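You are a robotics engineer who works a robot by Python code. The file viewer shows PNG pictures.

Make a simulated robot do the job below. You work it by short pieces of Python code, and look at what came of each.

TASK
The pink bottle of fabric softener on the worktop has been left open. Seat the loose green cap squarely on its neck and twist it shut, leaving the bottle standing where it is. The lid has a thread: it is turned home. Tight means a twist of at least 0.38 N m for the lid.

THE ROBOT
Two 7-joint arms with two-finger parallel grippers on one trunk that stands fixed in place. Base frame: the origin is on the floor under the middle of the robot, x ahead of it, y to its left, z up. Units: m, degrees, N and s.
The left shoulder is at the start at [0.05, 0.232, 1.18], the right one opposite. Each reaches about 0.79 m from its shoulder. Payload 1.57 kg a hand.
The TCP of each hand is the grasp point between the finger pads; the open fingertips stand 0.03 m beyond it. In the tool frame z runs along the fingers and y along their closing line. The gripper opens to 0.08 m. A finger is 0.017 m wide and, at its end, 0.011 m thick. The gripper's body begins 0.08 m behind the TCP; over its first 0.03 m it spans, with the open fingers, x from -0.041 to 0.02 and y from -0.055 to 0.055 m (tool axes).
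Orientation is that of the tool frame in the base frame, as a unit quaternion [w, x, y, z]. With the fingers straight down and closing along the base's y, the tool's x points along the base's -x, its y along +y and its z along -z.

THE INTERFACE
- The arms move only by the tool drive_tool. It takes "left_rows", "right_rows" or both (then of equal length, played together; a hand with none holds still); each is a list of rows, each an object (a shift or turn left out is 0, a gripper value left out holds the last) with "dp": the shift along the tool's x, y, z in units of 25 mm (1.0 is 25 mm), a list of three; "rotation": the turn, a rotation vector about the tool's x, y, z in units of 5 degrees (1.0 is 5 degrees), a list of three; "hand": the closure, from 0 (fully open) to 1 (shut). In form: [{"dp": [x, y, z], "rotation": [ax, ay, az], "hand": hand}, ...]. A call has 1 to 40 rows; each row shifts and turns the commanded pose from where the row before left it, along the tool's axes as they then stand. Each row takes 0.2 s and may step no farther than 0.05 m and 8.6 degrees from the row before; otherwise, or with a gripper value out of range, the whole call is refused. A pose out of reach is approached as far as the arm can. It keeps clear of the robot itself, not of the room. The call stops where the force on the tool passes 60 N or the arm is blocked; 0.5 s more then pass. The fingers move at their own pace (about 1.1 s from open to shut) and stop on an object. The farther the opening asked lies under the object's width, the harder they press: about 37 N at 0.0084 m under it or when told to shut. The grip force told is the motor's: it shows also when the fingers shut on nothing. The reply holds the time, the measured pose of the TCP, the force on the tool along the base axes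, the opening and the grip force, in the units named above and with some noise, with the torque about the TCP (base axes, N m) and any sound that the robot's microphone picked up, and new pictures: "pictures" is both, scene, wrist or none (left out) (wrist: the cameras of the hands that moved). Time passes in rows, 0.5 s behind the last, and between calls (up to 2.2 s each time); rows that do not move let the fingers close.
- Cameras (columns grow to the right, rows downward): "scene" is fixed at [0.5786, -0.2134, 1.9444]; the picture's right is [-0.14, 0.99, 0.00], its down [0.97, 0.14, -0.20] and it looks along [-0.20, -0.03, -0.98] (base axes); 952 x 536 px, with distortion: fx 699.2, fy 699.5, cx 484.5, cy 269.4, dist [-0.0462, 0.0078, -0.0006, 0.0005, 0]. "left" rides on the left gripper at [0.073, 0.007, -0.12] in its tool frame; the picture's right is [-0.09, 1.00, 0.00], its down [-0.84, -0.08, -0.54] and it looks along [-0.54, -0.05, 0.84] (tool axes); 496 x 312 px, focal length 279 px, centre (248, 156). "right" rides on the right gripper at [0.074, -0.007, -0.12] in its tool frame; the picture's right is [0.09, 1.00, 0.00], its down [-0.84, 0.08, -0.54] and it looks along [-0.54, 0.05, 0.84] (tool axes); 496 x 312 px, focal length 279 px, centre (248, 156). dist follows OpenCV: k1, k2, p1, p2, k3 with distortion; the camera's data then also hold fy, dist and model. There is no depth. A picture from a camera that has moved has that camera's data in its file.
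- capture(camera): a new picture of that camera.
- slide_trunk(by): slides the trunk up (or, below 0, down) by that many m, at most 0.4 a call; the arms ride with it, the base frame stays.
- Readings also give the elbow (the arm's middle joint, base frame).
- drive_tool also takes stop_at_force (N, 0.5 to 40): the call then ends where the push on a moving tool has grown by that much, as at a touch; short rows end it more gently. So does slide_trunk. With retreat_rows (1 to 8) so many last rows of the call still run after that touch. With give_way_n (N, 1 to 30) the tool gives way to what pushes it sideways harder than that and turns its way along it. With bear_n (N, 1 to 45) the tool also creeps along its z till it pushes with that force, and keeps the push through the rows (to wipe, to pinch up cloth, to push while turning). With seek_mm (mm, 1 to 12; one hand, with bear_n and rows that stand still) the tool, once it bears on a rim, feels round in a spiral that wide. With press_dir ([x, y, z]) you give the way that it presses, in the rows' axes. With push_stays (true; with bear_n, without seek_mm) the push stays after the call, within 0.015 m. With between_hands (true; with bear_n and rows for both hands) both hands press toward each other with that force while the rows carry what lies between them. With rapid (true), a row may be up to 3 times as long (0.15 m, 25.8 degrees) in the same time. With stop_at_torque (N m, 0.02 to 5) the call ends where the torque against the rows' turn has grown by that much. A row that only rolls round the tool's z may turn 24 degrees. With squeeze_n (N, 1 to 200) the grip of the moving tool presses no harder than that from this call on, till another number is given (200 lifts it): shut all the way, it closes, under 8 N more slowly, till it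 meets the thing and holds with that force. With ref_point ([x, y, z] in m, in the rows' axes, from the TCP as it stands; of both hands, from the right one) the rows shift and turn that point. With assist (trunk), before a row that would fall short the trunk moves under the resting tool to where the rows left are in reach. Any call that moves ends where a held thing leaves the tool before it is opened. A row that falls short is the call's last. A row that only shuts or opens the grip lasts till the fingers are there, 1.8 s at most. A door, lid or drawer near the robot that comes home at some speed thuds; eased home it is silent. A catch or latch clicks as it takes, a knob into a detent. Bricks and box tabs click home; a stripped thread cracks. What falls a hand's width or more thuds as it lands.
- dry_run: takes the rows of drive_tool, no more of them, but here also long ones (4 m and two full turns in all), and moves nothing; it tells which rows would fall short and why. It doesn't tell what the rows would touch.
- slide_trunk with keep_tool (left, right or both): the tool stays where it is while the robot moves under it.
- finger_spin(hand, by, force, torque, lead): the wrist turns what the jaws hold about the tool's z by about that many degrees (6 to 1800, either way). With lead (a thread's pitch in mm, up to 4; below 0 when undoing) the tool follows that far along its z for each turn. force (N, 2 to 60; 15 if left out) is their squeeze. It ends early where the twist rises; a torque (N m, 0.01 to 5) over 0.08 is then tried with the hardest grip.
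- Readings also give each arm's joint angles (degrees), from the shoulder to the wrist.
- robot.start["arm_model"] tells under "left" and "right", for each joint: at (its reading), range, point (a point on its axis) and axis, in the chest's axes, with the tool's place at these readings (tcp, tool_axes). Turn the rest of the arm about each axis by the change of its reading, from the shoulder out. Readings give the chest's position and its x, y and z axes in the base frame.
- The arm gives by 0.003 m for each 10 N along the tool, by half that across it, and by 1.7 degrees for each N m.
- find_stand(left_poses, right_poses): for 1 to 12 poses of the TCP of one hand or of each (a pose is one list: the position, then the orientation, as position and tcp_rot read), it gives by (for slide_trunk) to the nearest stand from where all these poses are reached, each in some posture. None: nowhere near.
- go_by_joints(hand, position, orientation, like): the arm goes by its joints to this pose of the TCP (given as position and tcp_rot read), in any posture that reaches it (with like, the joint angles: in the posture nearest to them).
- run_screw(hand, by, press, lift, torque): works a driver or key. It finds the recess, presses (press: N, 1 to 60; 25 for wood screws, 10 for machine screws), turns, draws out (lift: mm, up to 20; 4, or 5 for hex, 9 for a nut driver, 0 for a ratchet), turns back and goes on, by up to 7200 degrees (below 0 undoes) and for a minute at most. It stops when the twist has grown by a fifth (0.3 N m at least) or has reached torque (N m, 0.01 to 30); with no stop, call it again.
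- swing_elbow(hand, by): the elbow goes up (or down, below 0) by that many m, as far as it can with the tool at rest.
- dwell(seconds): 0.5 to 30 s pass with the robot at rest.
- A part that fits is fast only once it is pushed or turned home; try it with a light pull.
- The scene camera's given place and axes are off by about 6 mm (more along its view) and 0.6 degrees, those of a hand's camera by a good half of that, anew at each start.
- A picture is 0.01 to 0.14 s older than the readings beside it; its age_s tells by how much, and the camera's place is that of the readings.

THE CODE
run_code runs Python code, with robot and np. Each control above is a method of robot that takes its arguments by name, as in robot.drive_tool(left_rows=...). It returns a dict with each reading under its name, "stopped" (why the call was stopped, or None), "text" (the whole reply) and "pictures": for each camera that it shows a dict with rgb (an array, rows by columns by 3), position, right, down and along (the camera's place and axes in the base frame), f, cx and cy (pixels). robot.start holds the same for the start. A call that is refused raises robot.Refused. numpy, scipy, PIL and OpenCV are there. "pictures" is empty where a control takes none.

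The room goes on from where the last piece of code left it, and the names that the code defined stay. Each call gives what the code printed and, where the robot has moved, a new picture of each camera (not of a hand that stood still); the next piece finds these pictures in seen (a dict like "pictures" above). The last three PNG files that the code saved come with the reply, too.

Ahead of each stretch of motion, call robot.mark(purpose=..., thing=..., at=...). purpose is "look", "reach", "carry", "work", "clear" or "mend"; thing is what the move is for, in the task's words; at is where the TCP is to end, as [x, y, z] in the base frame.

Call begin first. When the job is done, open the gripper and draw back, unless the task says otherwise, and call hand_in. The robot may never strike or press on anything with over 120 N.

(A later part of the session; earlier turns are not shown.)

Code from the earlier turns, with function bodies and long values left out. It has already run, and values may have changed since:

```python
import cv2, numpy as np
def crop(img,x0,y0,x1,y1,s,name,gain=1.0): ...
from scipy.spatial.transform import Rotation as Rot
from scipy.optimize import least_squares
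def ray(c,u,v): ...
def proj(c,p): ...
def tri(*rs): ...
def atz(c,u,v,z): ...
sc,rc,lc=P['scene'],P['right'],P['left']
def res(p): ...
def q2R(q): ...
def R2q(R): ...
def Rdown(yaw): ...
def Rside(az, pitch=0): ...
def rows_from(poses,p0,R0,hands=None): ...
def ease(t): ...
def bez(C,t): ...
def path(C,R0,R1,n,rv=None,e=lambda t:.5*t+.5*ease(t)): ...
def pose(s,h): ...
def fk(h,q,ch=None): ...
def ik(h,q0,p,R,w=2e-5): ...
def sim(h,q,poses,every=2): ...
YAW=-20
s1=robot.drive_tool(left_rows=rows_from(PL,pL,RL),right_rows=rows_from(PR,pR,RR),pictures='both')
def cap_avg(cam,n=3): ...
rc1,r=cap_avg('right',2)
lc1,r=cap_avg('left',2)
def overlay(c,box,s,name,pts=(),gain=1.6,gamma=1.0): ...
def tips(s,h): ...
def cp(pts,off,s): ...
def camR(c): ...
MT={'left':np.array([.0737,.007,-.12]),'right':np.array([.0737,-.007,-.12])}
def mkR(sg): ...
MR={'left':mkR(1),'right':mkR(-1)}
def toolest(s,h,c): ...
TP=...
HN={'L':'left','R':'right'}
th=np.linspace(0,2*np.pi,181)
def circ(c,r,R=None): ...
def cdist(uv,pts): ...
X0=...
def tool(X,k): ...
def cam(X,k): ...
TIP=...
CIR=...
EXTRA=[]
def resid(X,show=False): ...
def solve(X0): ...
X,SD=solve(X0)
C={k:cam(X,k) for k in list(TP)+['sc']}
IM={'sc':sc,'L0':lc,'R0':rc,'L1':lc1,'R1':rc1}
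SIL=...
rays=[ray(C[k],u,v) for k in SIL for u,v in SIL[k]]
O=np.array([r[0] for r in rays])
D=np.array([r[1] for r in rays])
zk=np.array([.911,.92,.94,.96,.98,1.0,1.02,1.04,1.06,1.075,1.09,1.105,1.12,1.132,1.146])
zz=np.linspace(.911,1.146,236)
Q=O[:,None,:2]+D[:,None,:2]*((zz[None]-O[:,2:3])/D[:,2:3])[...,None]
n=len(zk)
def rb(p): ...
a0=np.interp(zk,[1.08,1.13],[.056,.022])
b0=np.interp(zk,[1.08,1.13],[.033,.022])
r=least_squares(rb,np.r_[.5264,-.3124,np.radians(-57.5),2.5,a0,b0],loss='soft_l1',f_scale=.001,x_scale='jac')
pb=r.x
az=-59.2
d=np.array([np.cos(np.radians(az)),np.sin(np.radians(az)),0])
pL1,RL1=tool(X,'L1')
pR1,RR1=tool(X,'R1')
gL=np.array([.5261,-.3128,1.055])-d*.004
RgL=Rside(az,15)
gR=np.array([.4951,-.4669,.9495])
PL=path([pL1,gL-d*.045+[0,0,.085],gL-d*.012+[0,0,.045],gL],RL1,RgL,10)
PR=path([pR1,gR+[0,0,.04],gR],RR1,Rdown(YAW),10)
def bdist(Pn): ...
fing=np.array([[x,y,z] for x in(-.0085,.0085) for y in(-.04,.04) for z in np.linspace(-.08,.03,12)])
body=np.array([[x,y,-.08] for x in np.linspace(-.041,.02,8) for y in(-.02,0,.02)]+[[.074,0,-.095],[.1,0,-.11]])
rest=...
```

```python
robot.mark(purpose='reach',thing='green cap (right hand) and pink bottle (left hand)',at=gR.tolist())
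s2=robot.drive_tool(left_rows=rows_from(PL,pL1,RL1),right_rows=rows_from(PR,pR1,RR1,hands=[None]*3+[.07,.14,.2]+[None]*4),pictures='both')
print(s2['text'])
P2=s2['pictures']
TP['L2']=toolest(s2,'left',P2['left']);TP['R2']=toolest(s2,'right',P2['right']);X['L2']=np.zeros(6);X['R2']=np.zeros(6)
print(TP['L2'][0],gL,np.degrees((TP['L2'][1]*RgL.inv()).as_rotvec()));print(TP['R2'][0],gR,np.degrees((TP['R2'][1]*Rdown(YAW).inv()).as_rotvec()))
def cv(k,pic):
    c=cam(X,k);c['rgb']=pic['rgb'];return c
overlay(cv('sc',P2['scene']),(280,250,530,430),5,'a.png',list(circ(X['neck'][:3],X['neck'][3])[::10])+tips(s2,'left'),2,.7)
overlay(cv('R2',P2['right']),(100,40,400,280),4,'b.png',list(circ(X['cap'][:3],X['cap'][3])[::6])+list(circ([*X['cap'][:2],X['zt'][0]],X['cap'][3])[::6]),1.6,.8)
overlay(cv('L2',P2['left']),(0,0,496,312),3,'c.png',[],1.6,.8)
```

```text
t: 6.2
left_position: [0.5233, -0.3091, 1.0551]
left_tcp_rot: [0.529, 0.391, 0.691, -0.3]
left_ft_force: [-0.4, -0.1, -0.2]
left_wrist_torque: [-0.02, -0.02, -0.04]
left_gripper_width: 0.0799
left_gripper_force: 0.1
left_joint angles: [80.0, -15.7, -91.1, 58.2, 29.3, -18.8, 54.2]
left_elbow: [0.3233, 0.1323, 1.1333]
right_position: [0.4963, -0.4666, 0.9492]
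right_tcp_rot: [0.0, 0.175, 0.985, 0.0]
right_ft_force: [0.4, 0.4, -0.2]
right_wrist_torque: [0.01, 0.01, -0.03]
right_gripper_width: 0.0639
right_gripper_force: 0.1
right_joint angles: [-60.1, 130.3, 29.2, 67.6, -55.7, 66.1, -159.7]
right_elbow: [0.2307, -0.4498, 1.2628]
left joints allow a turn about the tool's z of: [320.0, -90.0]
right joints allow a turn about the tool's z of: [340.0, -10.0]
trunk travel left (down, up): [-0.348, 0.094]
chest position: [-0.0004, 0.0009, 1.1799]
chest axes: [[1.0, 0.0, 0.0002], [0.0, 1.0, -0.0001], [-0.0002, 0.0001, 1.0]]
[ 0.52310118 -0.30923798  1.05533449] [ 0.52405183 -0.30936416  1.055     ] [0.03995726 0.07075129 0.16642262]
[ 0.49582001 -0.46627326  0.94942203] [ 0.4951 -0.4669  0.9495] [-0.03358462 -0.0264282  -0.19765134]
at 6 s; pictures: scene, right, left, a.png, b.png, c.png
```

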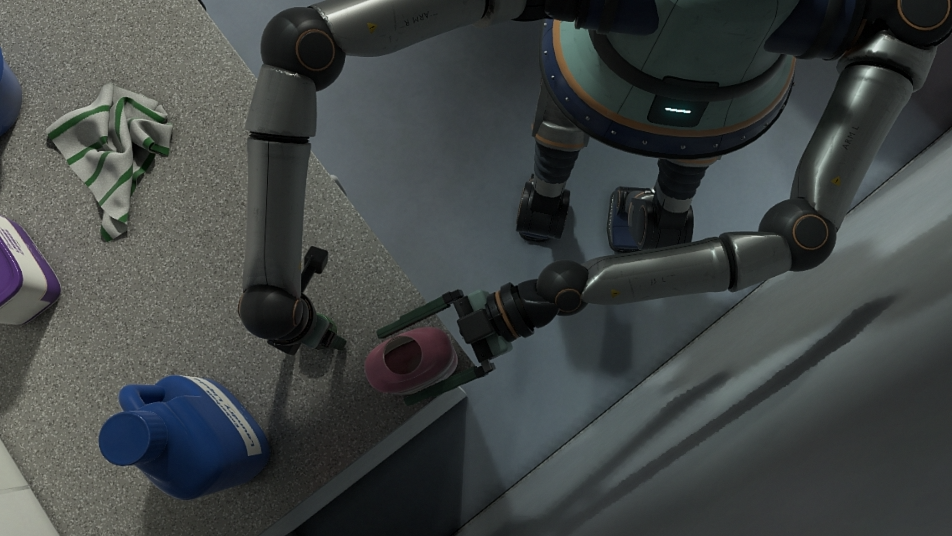

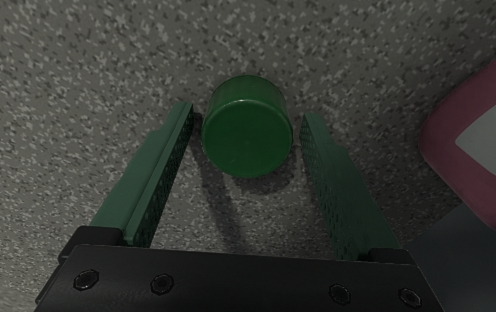

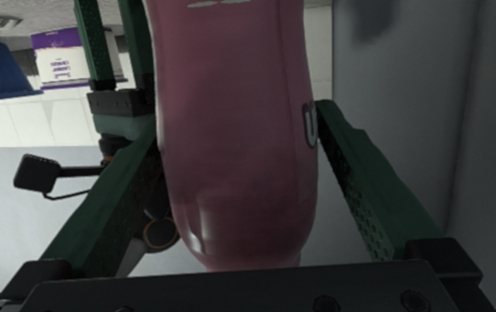

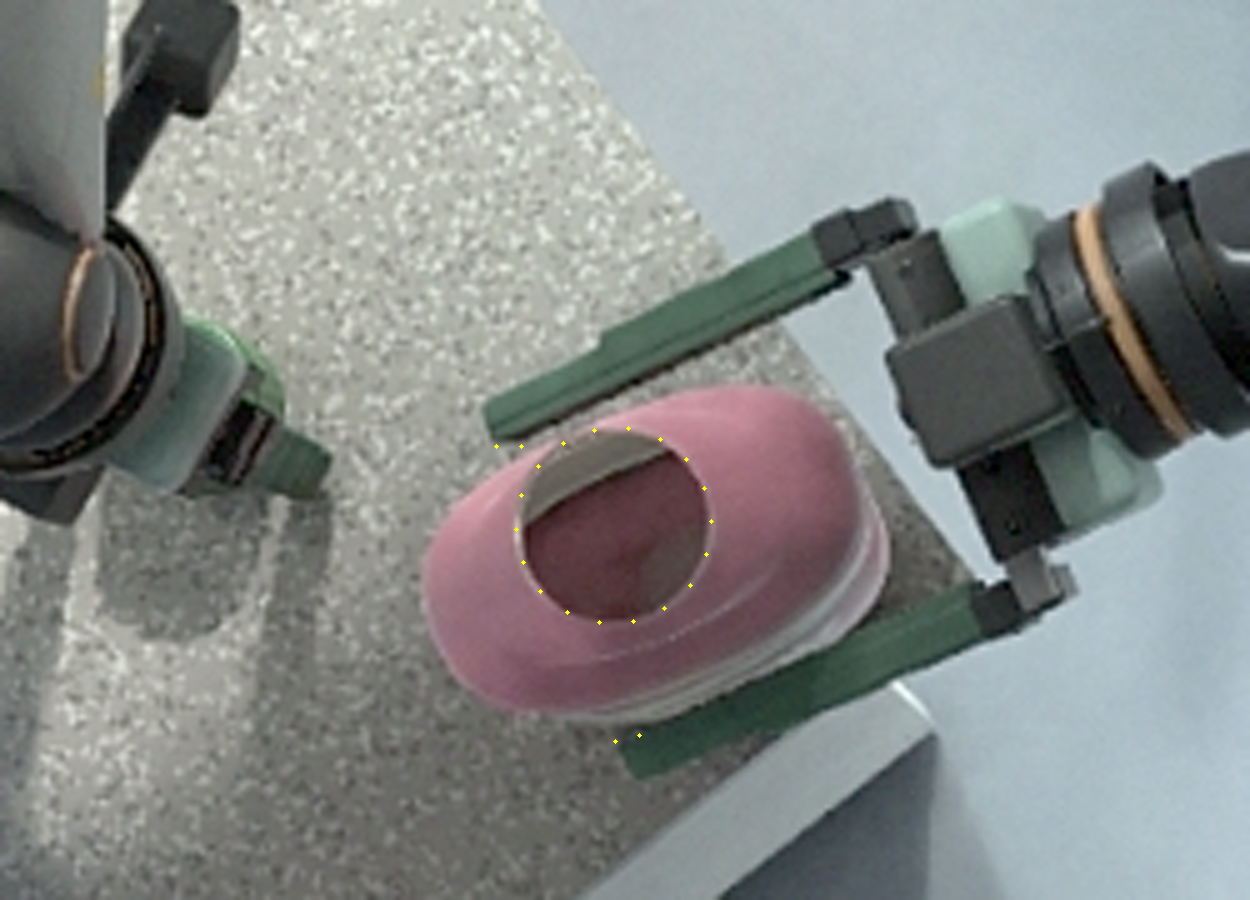

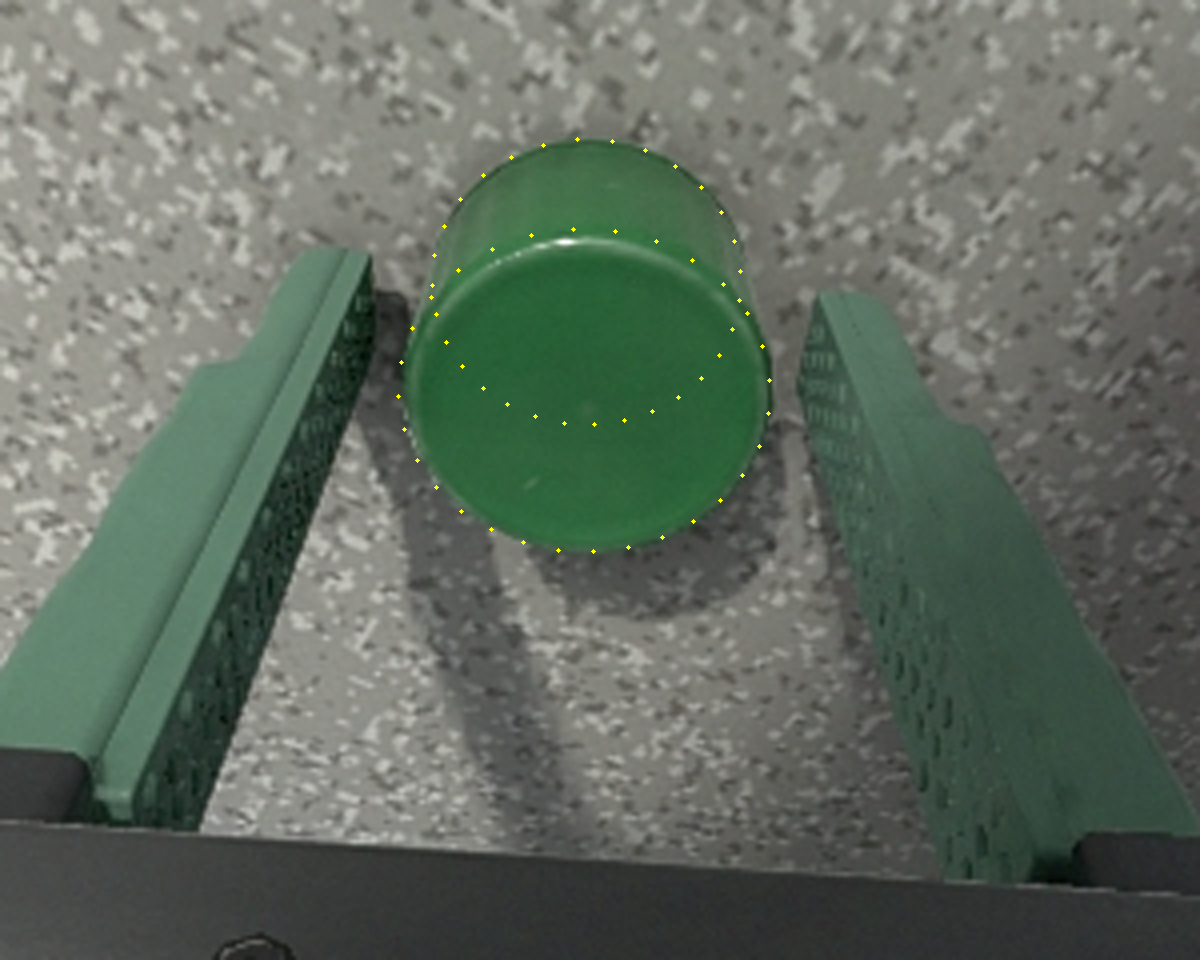

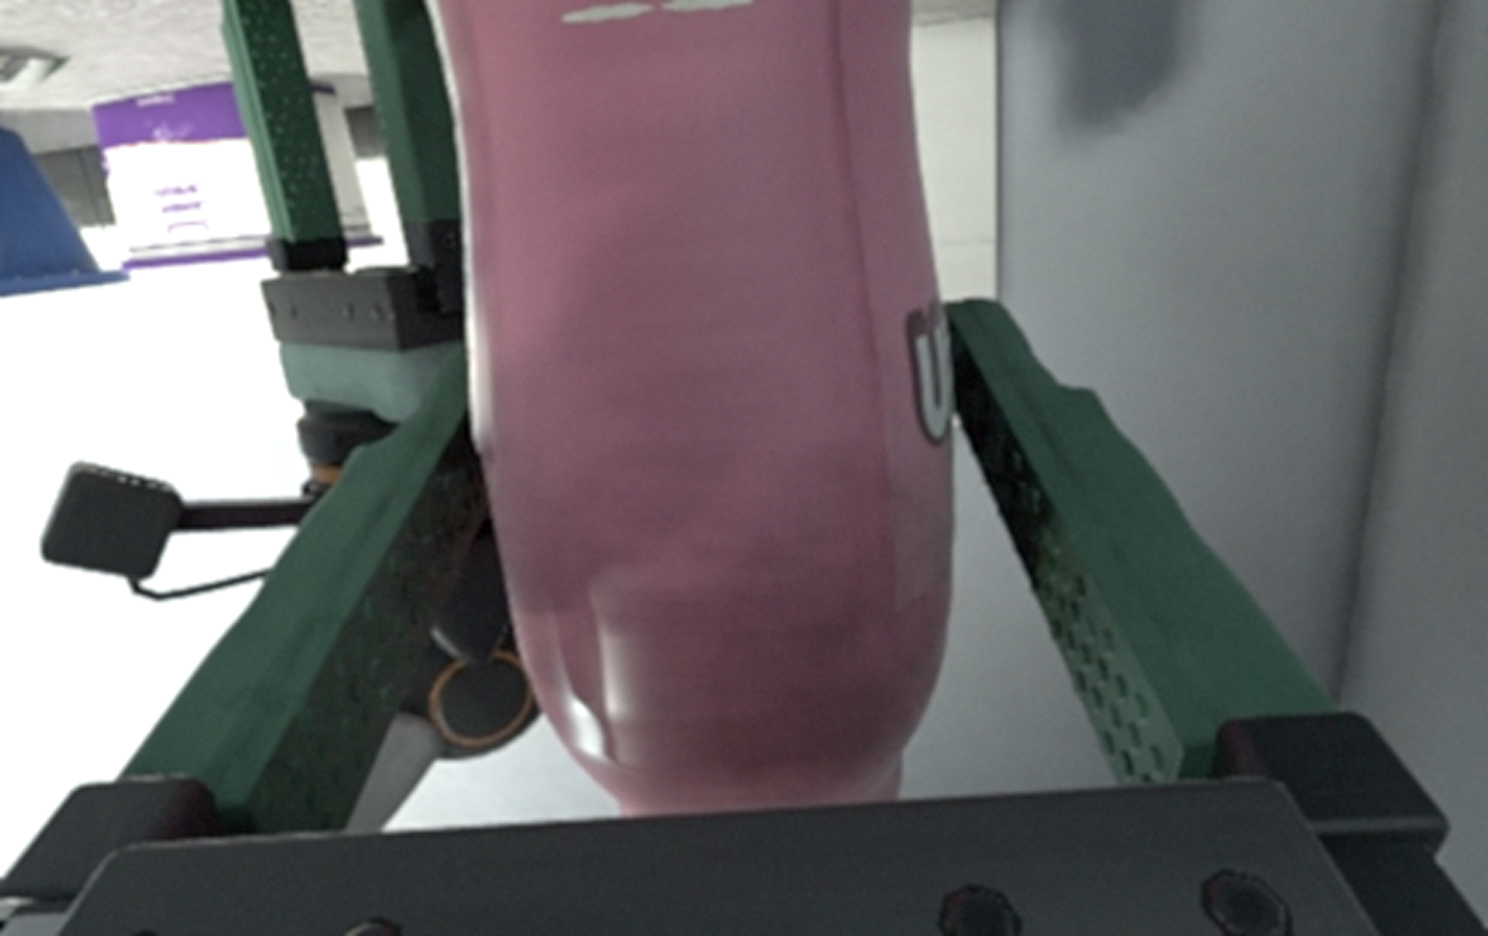

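```python
cL2=cam(X,'L2')
for side,pp in(('l',[(450,60),(460,180),(466,300),(471,420),(497,530),(515,630),(545,720),(618,805)]),('r',[(911,40),(920,160),(938,280),(953,400),(954,510),(951,610),(932,700),(900,790)])):
    out=[]
    for u,v in cp(pp,(0,0),3):
        o,dd=ray(cL2,u,v);out.append(bdist(o+dd*np.linspace(.05,.22,400)[:,None]))
    print(side,(np.array(out)*1000).round(1),np.mean(out))
p,R=tool(X,'L2');print('bottle in left',R.inv().apply([*pb[:2],1.055]-p))
p,R=tool(X,'R2');print('cap in right',R.inv().apply(X['cap'][:3]-p))
```

```text
l [-0.2  0.2  0.5  0.6 -0.8 -0.3  0.5  0.1] 9.172219416168621e-05
r [-0.1  0.   0.2  0.3 -0.4 -0.3  1.   0.4] 0.00013746030111888935
bottle in left [-0.00089986  0.00041999  0.00462715]
cap in right [ 0.00043701 -0.00083998  0.00414373]
at 6 s; pictures: none, as the robot has not moved
```

```python
s3=robot.drive_tool(left_rows=[{'hand':1}],right_rows=[{'hand':1}],squeeze_n=25,pictures='both')
print(s3['text'])
P3=s3['pictures']
def reg(k,s,pic):
    TP[k]=toolest(s,HN[k[0]],pic);X[k]=np.zeros(6);return TP[k]
reg('L3',s3,P3['left']);reg('R3',s3,P3['right']);print(TP['L3'][0],TP['R3'][0])
overlay(cv('sc',P3['scene']),(280,250,530,430),5,'a.png',list(circ(X['neck'][:3],X['neck'][3])[::10])+tips(s3,'left'),2,.7)
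overlay(cv('R3',P3['right']),(100,40,400,280),4,'b.png',list(circ(X['cap'][:3],X['cap'][3])[::6])+list(circ([*X['cap'][:2],X['zt'][0]],X['cap'][3])[::6]),1.6,.8)
```

```text
t: 7.5
left_position: [0.5234, -0.3085, 1.055]
left_tcp_rot: [0.529, 0.392, 0.691, -0.299]
left_ft_force: [-0.3, -0.1, -0.2]
left_mean force: [-0.07, -0.07, 0.03]
left_wrist_torque: [0.01, 0.02, -0.01]
left_gripper_width: 0.0654
left_gripper_force: 22.2
left_joint angles: [79.8, -15.7, -91.1, 58.1, 29.0, -18.8, 54.2]
left_elbow: [0.3252, 0.1322, 1.1323]
right_position: [0.4964, -0.4666, 0.9491]
right_tcp_rot: [0.0, 0.175, 0.985, 0.0]
right_ft_force: [-0.2, 0.5, 0.1]
right_mean force: [-0.02, -0.1, -0.14]
right_wrist_torque: [-0.02, 0.02, -0.01]
right_gripper_width: 0.0484
right_gripper_force: 21.9
right_joint angles: [-60.1, 130.3, 29.2, 67.6, -55.7, 66.1, -159.7]
right_elbow: [0.2307, -0.4498, 1.2628]
left joints allow a turn about the tool's z of: [320.0, -90.0]
right joints allow a turn about the tool's z of: [340.0, -10.0]
trunk travel left (down, up): [-0.348, 0.094]
chest position: [-0.0002, 0.0008, 1.1799]
chest axes: [[1.0, 0.0, 0.0], [0.0, 1.0, 0.0], [0.0, 0.0, 1.0]]
[ 0.52339    -0.30950678  1.0551257 ] [ 0.49592175 -0.46627324  0.94932307]
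at 7 s; pictures: scene, right, left, a.png, b.png
```

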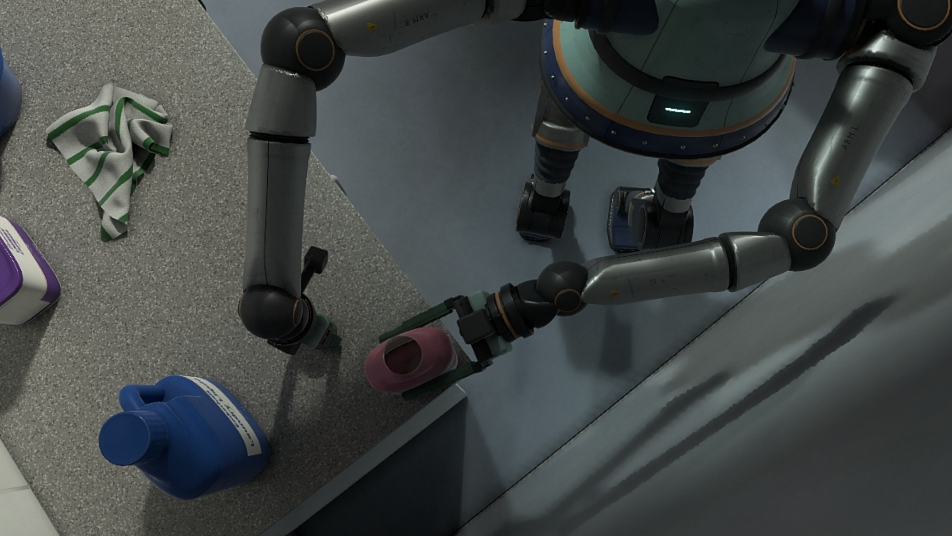

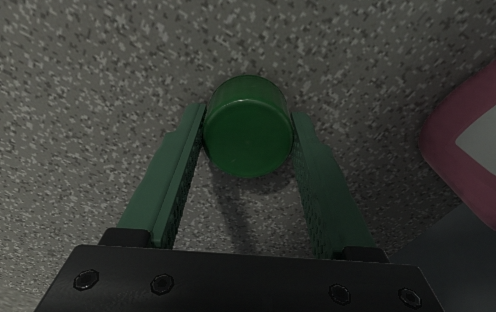

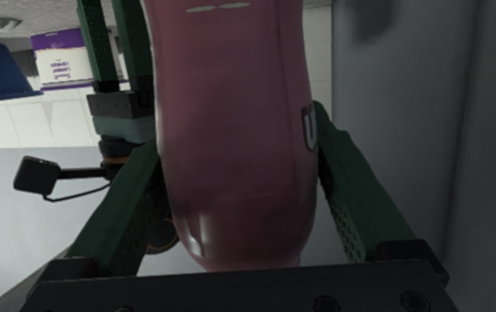

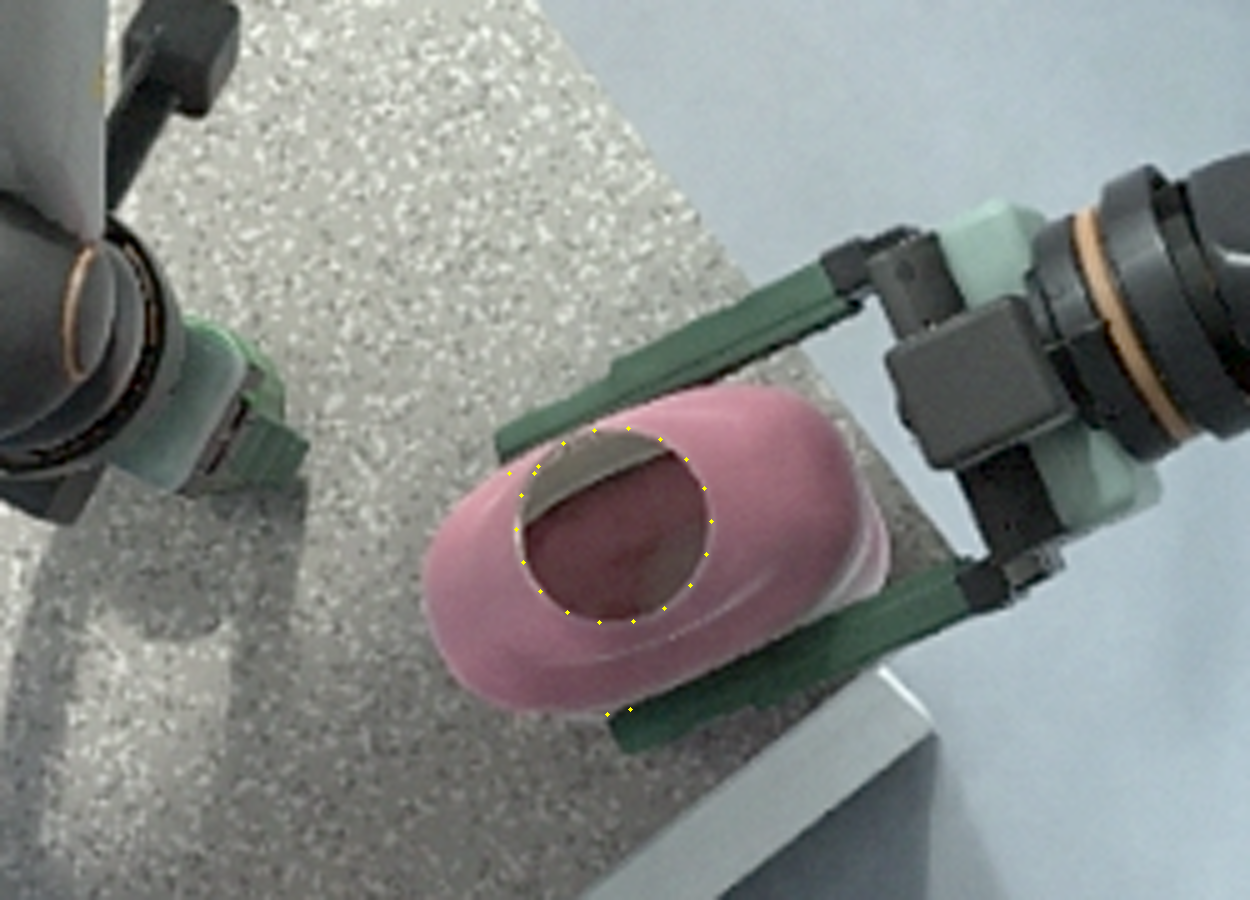

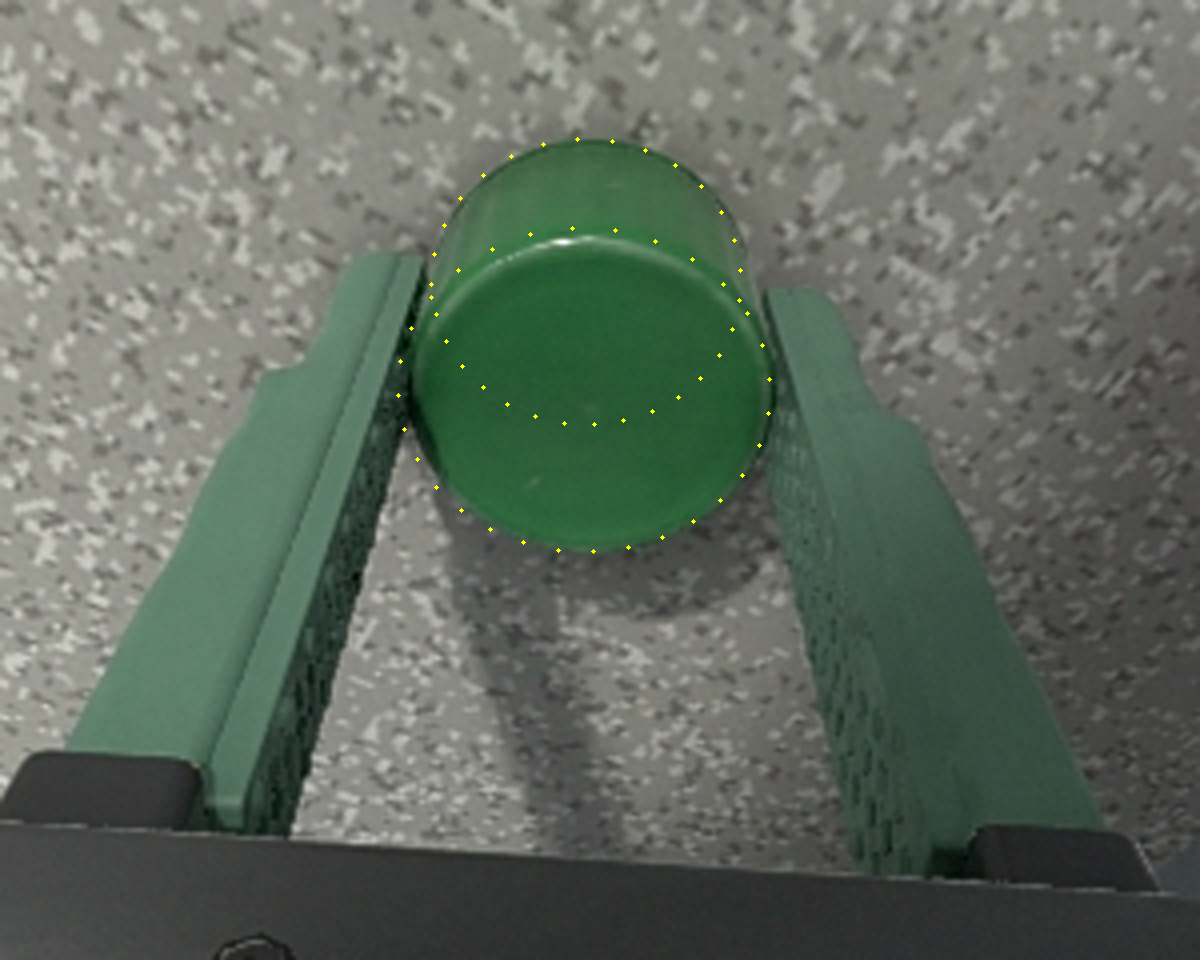

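```python
p3,R3=tool(X,'R3');N=X['neck'][:3].copy()
hov=np.array([N[0]+.0002,N[1]-.0002,1.21])
PR=path([p3,p3+[0,0,.19],[.497,-.462,1.265],hov+[0,0,.035],hov],R3,Rdown(YAW),16)
held=np.r_[circ([0,0,.039],.0245)[::6],[[x,y,z] for x in(-.009,.009) for y in(-.04,.04) for z in(.03,0,-.04)],[[x,y,-.08] for x in(-.041,.02) for y in(-.055,.055)]]
cl=[]
for p,R in PR:
    w=p+R.apply(held);cl.append(min(bdist(w),np.linalg.norm(w[:,None]-circ(N,.022)[None],axis=2).min()));print(p.round(3),round(cl[-1],3))
rows=rows_from(PR,p3,R3);t=robot.dry_run(right_rows=rows)['text'];print(t)
if min(cl)>.02 and t.startswith('every'):
    robot.mark(purpose='carry',thing='green cap',at=hov.tolist())
    s4=robot.drive_tool(right_rows=rows,pictures='both');print(s4['text']);P4=s4['pictures']
    print(reg('R4',s4,P4['right'])[0])
    overlay(cv('R4',P4['right']),(150,20,350,200),6,'b.png',list(circ(N,X['neck'][3])[::6]),1.6,.8)
```

```text
[ 0.496 -0.466  0.977] 0.057
[ 0.496 -0.466  1.01 ] 0.063
[ 0.496 -0.464  1.047] 0.069
[ 0.497 -0.461  1.085] 0.066
[ 0.498 -0.455  1.122] 0.067
[ 0.5   -0.446  1.156] 0.07
[ 0.503 -0.433  1.184] 0.061
[ 0.506 -0.417  1.205] 0.052
[ 0.51  -0.398  1.22 ] 0.05
[ 0.514 -0.377  1.229] 0.048
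[ 0.518 -0.358  1.232] 0.047
[ 0.521 -0.34   1.231] 0.045
[ 0.524 -0.327  1.226] 0.041
[ 0.525 -0.318  1.221] 0.036
[ 0.526 -0.314  1.215] 0.03
[ 0.527 -0.313  1.21 ] 0.025
every row is in reach
t: 11.0
left_position: [0.5235, -0.3084, 1.055]
left_tcp_rot: [0.53, 0.391, 0.69, -0.299]
left_ft_force: [0.8, 0.3, -0.2]
left_wrist_torque: [-0.02, 0.04, -0.03]
left_gripper_width: 0.0654
left_gripper_force: 21.9
left_joint angles: [79.7, -15.7, -91.1, 58.0, 28.9, -18.7, 54.2]
left_elbow: [0.3252, 0.1322, 1.1323]
right_position: [0.5247, -0.3113, 1.2104]
right_tcp_rot: [0.002, 0.176, 0.984, 0.0]
right_ft_force: [-0.2, -1.9, 4.0]
right_wrist_torque: [-0.04, -0.08, 0.01]
right_gripper_width: 0.0484
right_gripper_force: 20.9
right_joint angles: [-57.4, 146.3, 76.7, 52.1, -71.8, 110.4, -141.3]
right_elbow: [0.2674, -0.3781, 1.3139]
right joints allow a turn about the tool's z of: [310.0, -30.0]
trunk travel left (down, up): [-0.348, 0.094]
chest position: [0.0006, 0.0007, 1.1805]
chest axes: [[1.0, 0.0, 0.0003], [0.0, 1.0, 0.0], [-0.0003, 0.0, 1.0]]
[ 0.5255034  -0.31150729  1.21106743]
at 11 s; pictures: scene, right, b.png
```

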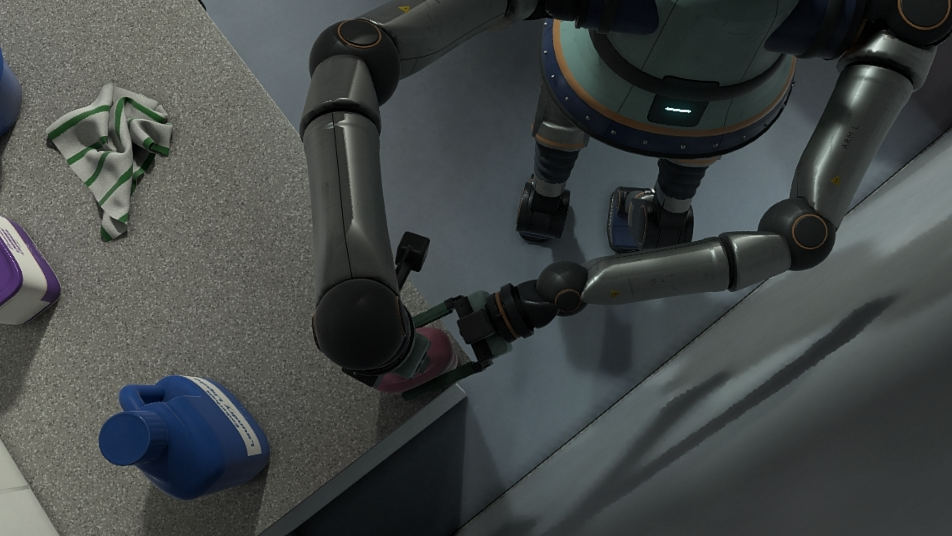

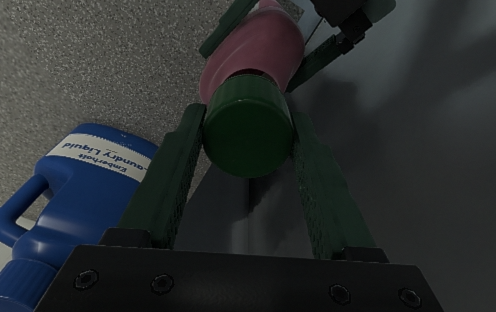

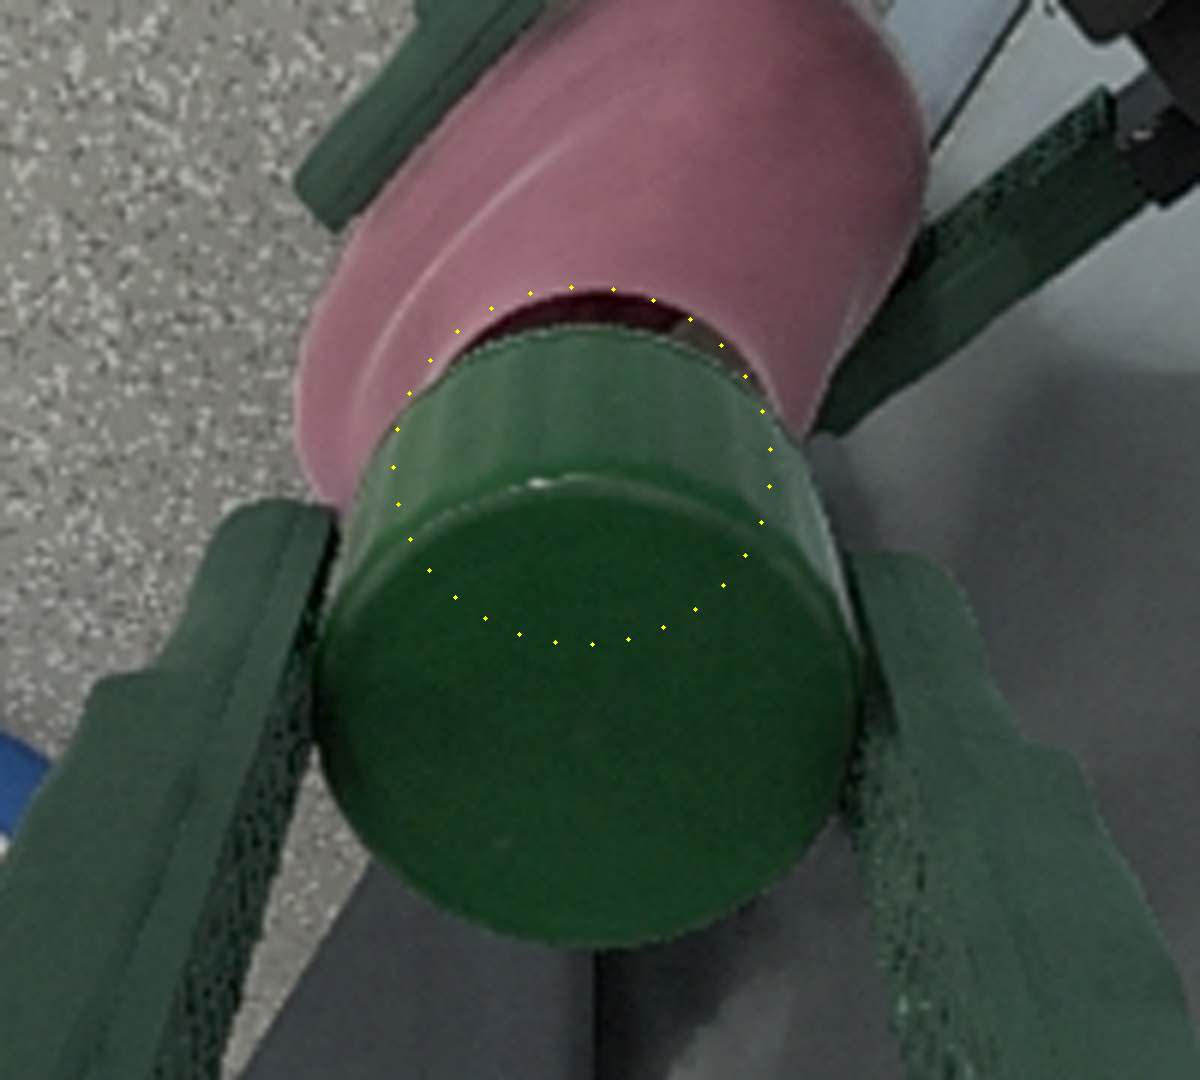

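```python
s5=robot.dwell(seconds=.5);print(s5['text'])
rc5=robot.capture(camera='right')['pictures']['right'];lc5=robot.capture(camera='left')['pictures']['left'];sc5=robot.capture(camera='scene')['pictures']['scene']
print(reg('R5',s5,rc5)[0],np.degrees((TP['R5'][1]*Rdown(YAW).inv()).as_rotvec()));print(reg('L5',s5,lc5)[0])
print('fk',fk('right',s5['right_joint angles'],[0,0,1.18])[0],fk('right',s3['right_joint angles'],[0,0,1.18])[0],fk('right',s1['right_joint angles'],[0,0,1.18])[0])
overlay(cv('R5',rc5),(190,20,320,120),11,'a.png',list(circ(N,X['neck'][3])[::6])+tips(s5,'left'),2,.8)
overlay(cv('R5',rc5),(180,60,320,190),8,'b.png',[],2,.7)
```

```text
t: 11.5
left_position: [0.5235, -0.3084, 1.055]
left_tcp_rot: [0.53, 0.392, 0.69, -0.3]
left_ft_force: [0.1, 0.5, -0.2]
left_mean force: [0.34, -0.37, -0.16]
left_wrist_torque: [-0.04, 0.03, 0.02]
left_gripper_width: 0.0654
left_gripper_force: 22.1
left_joint angles: [79.7, -15.8, -91.0, 58.0, 28.9, -18.7, 54.2]
left_elbow: [0.323, 0.135, 1.1324]
right_position: [0.5247, -0.3113, 1.2104]
right_tcp_rot: [0.002, 0.176, 0.984, 0.0]
right_ft_force: [0.0, -1.3, 3.9]
right_mean force: [-0.29, -1.23, 3.57]
right_wrist_torque: [0.01, -0.09, -0.01]
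right_gripper_width: 0.0484
right_gripper_force: 21.0
right_joint angles: [-57.3, 146.3, 76.7, 52.1, -71.8, 110.4, -141.2]
right_elbow: [0.2674, -0.3781, 1.3139]
trunk travel left (down, up): [-0.348, 0.094]
chest position: [0.0006, 0.0007, 1.1804]
chest axes: [[1.0, 0.0, 0.0003], [0.0, 1.0, -0.0001], [-0.0003, 0.0001, 1.0]]
[ 0.52545861 -0.31146113  1.21107118] [-0.03814761 -0.26289071 -0.24983329]
[ 0.52343897 -0.30943772  1.05521381]
fk [ 0.52562599 -0.31306441  1.21099448] [ 0.49542047 -0.46666462  0.94830608] [ 0.4914263 -0.4728758  1.0187065]
at 12 s; pictures: scene, a.png, b.png
```

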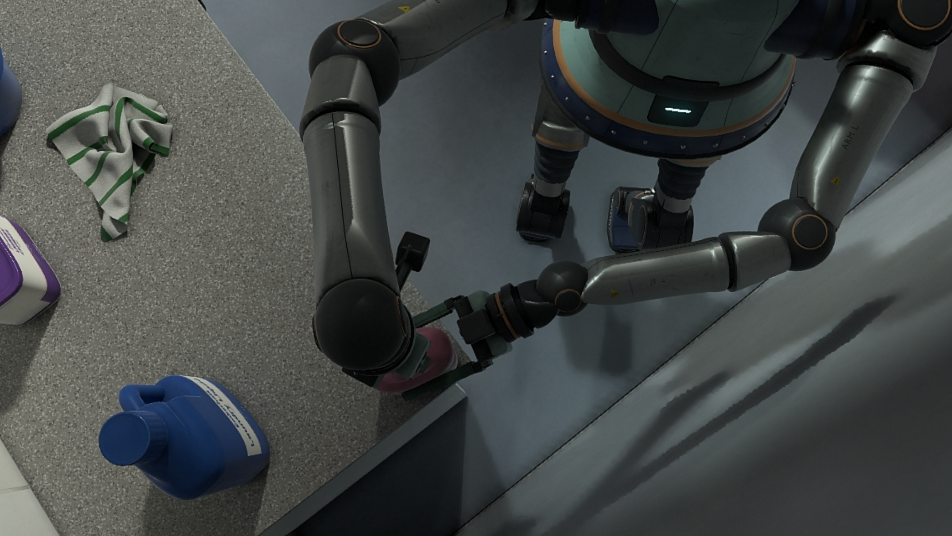

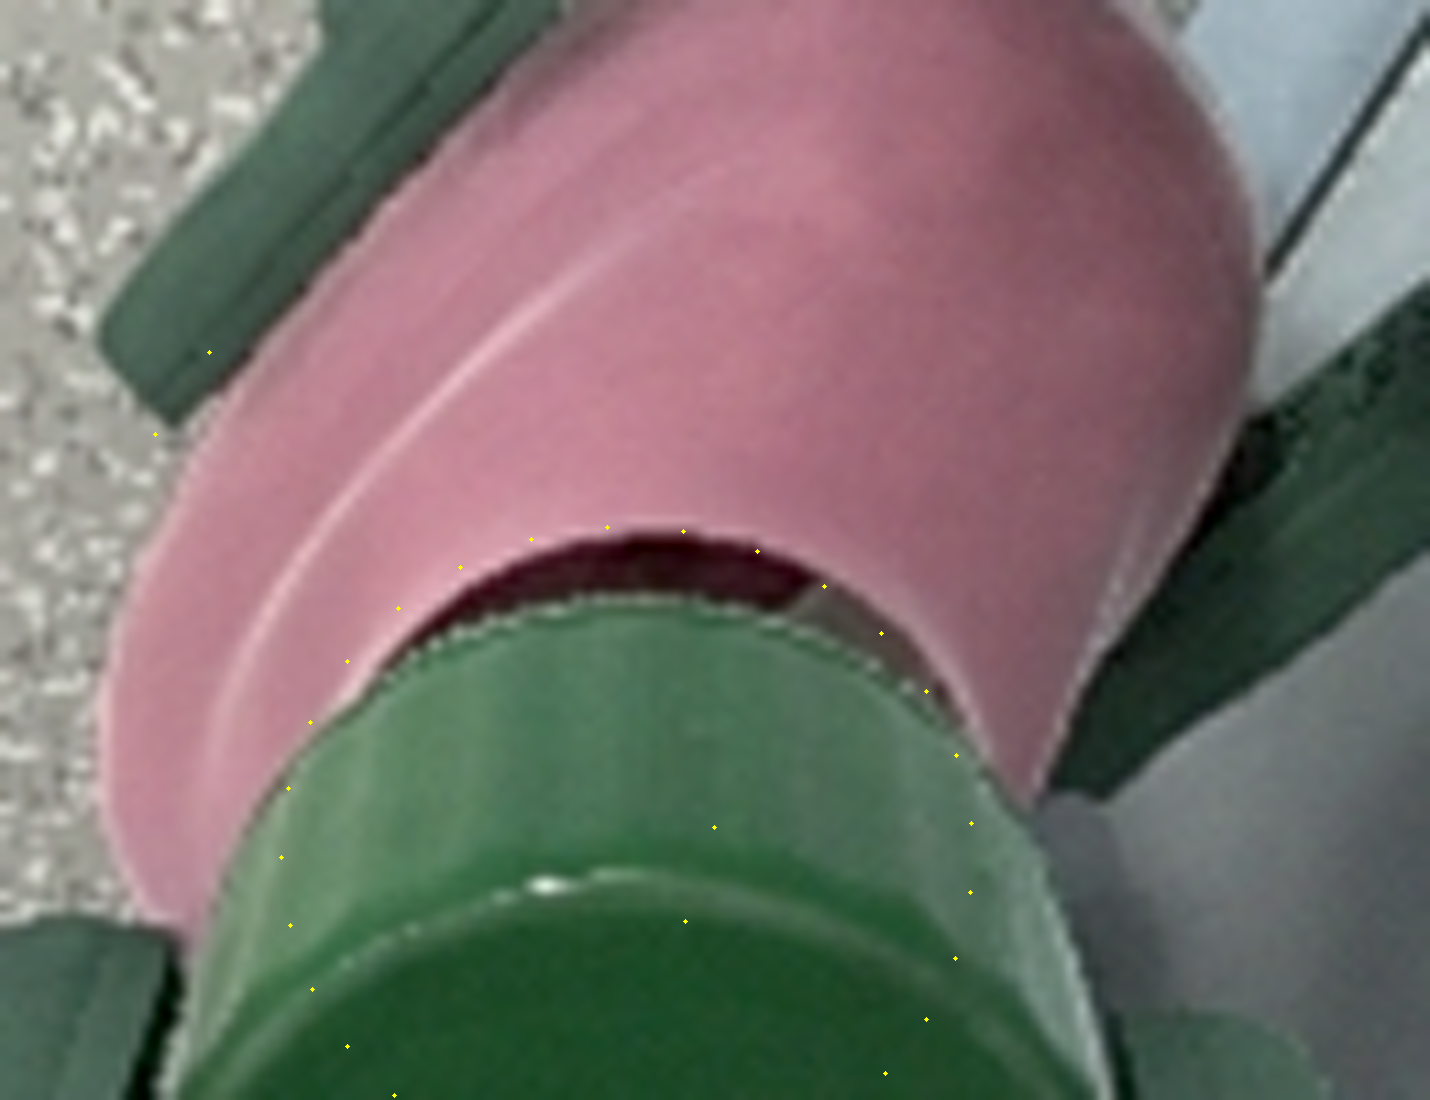

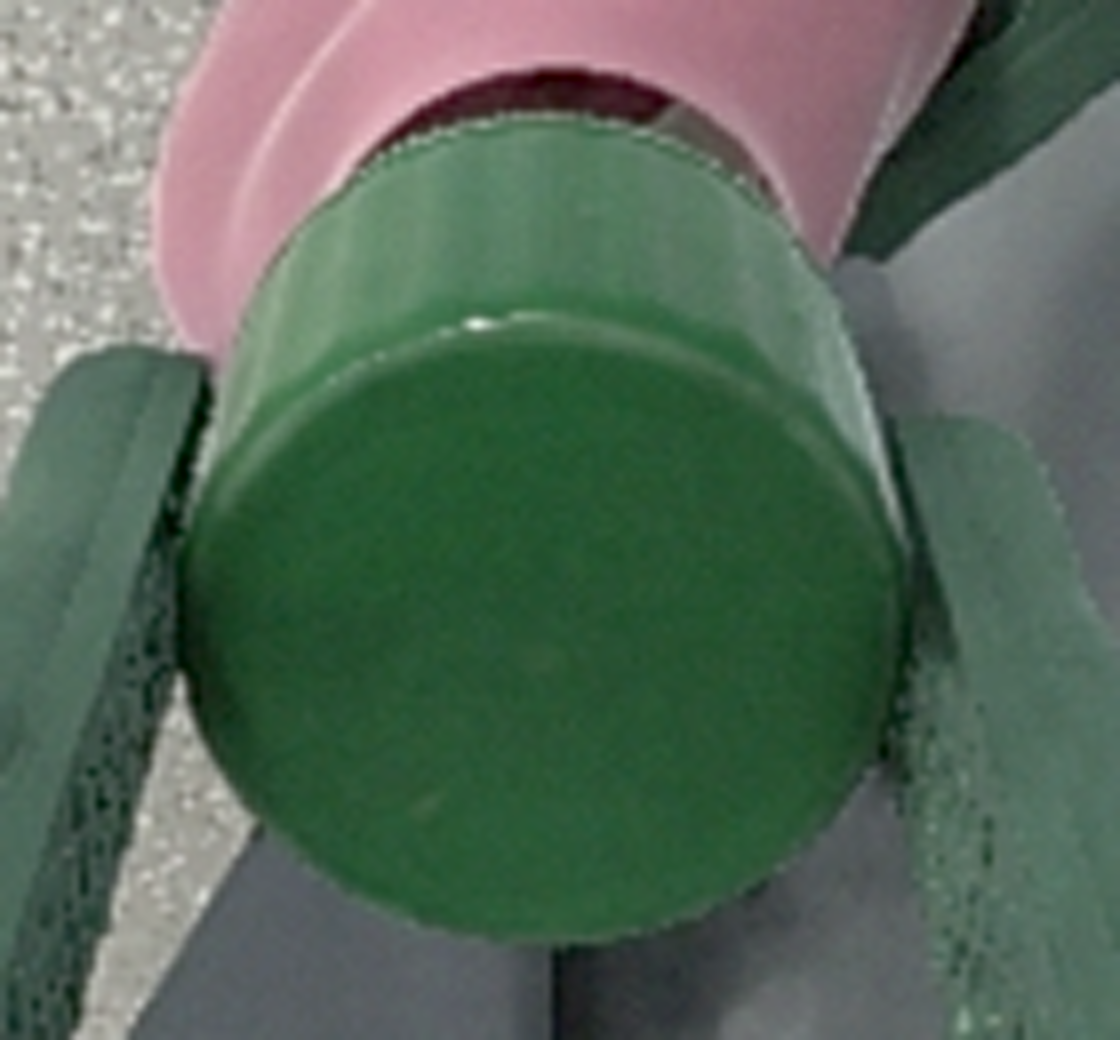

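```python
for k in('L2','L3','R3','R4'): TP.pop(k);X.pop(k)
X['held']=np.array([0,0,.004]);X['rin']=np.array([.0215]);X['dn']=np.zeros(2)
CIR+=[('R2','top',cp([(403,385),(773,385),(585,551),(460,510),(722,500)],(100,40),4)),('R2','bot',cp([(590,139),(484,177),(702,186),(447,226),(737,241)],(100,40),4))]
def e5(X,C,add):
    c=C['R5'];p,R=tool(X,'R5');hh=X['cap'][2]-X['zt'][0]
    add('rim5',cdist(proj(c,circ(X['neck'][:3]+[*X['dn'],0],X['rin'][0])),cp([(375,680),(430,617),(500,570),(580,541),(660,532),(740,543),(820,577),(890,625),(945,690),(975,745)],(190,20),11))/.6)
    add('bot5',cdist(proj(c,circ(p+R.apply(X['held']+[0,0,hh]),X['cap'][3],R)),cp([(250,815),(310,728),(450,632),(540,603),(640,594),(780,617),(880,668),(1010,790)],(190,20),11))/.6)
    add('top5',cdist(proj(c,circ(p+R.apply(X['held']),X['cap'][3],R)),cp([(180,600),(908,600),(550,944),(300,850),(790,850),(220,755),(870,760)],(180,60),8))/.6)
    add('pri',[(X['rin'][0]-.0215)/.0004,X['held'][1]/.0003,*(X['dn']/.0003),(X['cap'][3]-.0243)/.0003])
    p,R=tool(X,'L5');add('tip5',(proj(c,p+R.apply([-X['tip'][0],-X['tip'][1]+.0073,X['tip'][2]]))-cp([(175,428)],(190,20),11)))
EXTRA[:]=[e5]
X,SD=solve(X);resid(X,True)
for k in('neck','dn','cap','zt','held','rin','R5'): print(k,X[k].round(4),SD[k].round(4))
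p5,R5=tool(X,'R5');hh=X['cap'][2]-X['zt'][0];N=X['neck'][:3]+[*X['dn'],0]
print(p5,np.degrees((R5*Rdown(YAW).inv()).as_rotvec()),'cap bottom',p5+R5.apply(X['held']+[0,0,hh]),'neck',N)
```

```text
sc [ 0.3 -0.3  0.5 -0.2  0.2  0.9]
L [ 1.   0.5  1.  -0.5  0.6 -0. ]
R [ 0.3  0.5 -0.1 -1.  -0.9 -0.4]
f [ 0.1  0.2 -0.1]
tip [-0.6  1.3 -1.4]
L0 [-0.3 -0.1 -0.2  0.  -0.1  0.1]
R0 [ 0.5 -0.4  0.3 -0.2 -0.2 -0.1]
L1 [ 0.2  1.3  0.2 -0.   0.  -0. ]
R1 [-0.1  0.3 -0.3  0.1 -0.  -0.1]
R2 [-0.2 -0.2  0.   0.  -0.   0. ]
R5 [-0.5 -1.5  0.  -0.3  0.2 -0. ]
L5 [ 0.3  0.4 -0.   0.  -0.   0. ]
L1L1 [ 0.  -0.2  0.2 -0.4 -0.5 -0.1 -0.2  0.6]
R1R1 [ 0.2  0.7  0.1 -0.4  0.3 -0.1 -0.2  0.1]
L1R1 [-0.5 -0.   1.1  0.4 -0.7  0.1]
scL1 [-0.6 -0.  -1.   0.3  0.3 -0.5]
scR0 [ 0.6  0.4  0.  -0.6]
scL0 [0.3 0.3]
scneck [1.1 0.9 0.5 0.7]
L1neck [-0.  -1.7 -0.6  0.5]
L0neck [-0.7 -0.5 -1.3 -0.7 -0.4 -0.5]
R0neck [ 0.2  0.2  0.4 -0.1  0.2]
R1top [-0.6 -0.4  0.7 -0.1  0.2  0. ]
R1bot [ 0.   0.4  0.2  0.3 -0.4]
sctop [ 0.   0.2 -0.1  0.4]
scbot [-0.2]
L0top [-0.7 -0.   0.6 -0.2 -0.3]
L0bot [-0.3 -0.2 -0.4]
L1top [ 0.7  0.6 -0.6 -1.3 -0.1]
R2top [-0.6  0.2 -0.3  0.9 -0.5]
R2bot [ 0.1 -0.  -0.2 -0.1  0.2]
corner [ 0.4  0.1 -0.6 -0.1]
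scrR [ 0.1 -0.2  0.2  0.1  0.1  0.   0.1  0. ]
scrL [ 0.1 -0.3  0.   0.3]
scr [-0.8]
rim5 [-0.4 -0.1 -0.   0.1  0.3  0.2 -0.3 -0.1  0.   0.4]
bot5 [-1.1 -1.1 -0.3 -0.1  0.2  0.2  0.6 -0.6]
top5 [ 1.3  0.8 -2.5  0.3 -0.   1.2 -0. ]
pri [ 0.  -0.   0.1  0.4 -1. ]
tip5 [-0.8 -0.3]
neck [ 0.5264 -0.3118  1.1466  0.022 ] [0.0005 0.0005 0.0008 0.0002]
dn [0.     0.0001] [0.0003 0.0003]
cap [ 0.4953 -0.4668  0.9452  0.024 ] [0.0005 0.0005 0.001  0.0002]
zt [0.9102] [0.0013]
held [ 0.0005 -0.      0.0052] [0.0006 0.0002 0.0011]
rin [0.0215] [0.0003]
R5 [-0.0003 -0.0009  0.     -0.0004  0.0002 -0.    ] [0.0005 0.0005 0.0006 0.0015 0.0015 0.0015]
[ 0.52517753 -0.31233318  1.21109585] [-0.06209761 -0.25000315 -0.25154552] cap bottom [ 0.52484841 -0.31219122  1.1709146 ] neck [ 0.52638147 -0.31165464  1.14659029]
at 12 s; pictures: none, as the robot has not moved
```

```python
Rt=Rdown(YAW);xy=(N-Rt.apply(X['held']))[:2]
PS=[(np.r_[(xy+p5[:2])/2,1.206],Rt)]+[(np.r_[xy,z],Rt) for z in(1.201,1.196,1.192,1.189)]+[(np.r_[xy,z],Rt) for z in np.arange(1.187,1.1649,-.002)]
robot.mark(purpose='carry',thing='green cap onto the neck of the pink bottle',at=[*xy.tolist(),1.176])
s6=robot.drive_tool(right_rows=rows_from(PS,p5,R5),stop_at_force=4,pictures='both');print(s6['text'])
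P6=s6['pictures']
def view(s,pic,name,box=(150,20,350,200),sc_=6,pts=()):
    reg('Rv',s,pic);c=cv('Rv',pic);print('tool',TP['Rv'][0].round(4));TP.pop('Rv');X.pop('Rv');overlay(c,box,sc_,name,pts,1.8,.8);return c
view(s6,P6['right'],'b.png',pts=list(circ(N,.024)[::6]));
```

```text
t: 12.5
left_position: [0.5232, -0.3087, 1.055]
left_tcp_rot: [0.53, 0.392, 0.69, -0.299]
left_ft_force: [-0.4, -0.1, -0.4]
left_wrist_torque: [-0.01, 0.04, -0.01]
left_gripper_width: 0.0654
left_gripper_force: 22.4
left_joint angles: [79.8, -15.8, -91.1, 58.1, 29.0, -18.8, 54.1]
left_elbow: [0.3218, 0.1318, 1.1319]
right_position: [0.5258, -0.3135, 1.2107]
right_tcp_rot: [0.001, 0.173, 0.985, 0.0]
right_ft_force: [-0.1, 0.3, 0.1]
right_wrist_torque: [0.01, -0.03, -0.01]
right_gripper_width: 0.0484
right_gripper_force: 21.5
right_joint angles: [-57.4, 146.6, 76.6, 51.5, -71.7, 110.7, -141.8]
right_elbow: [0.2694, -0.3777, 1.3139]
right joints allow a turn about the tool's z of: [310.0, -30.0]
trunk travel left (down, up): [-0.349, 0.094]
chest position: [0.0003, -0.0001, 1.18]
chest axes: [[1.0, 0.0, 0.0], [0.0, 1.0, -0.0001], [0.0, 0.0001, 1.0]]
stopped in row 2 (right hand): the force on the tool changed by as much as was asked; the commanded pose now lies on the row's line, as far along as the tool got
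tool [ 0.5259 -0.3133  1.2104]
at 12 s; pictures: scene, b.png
```

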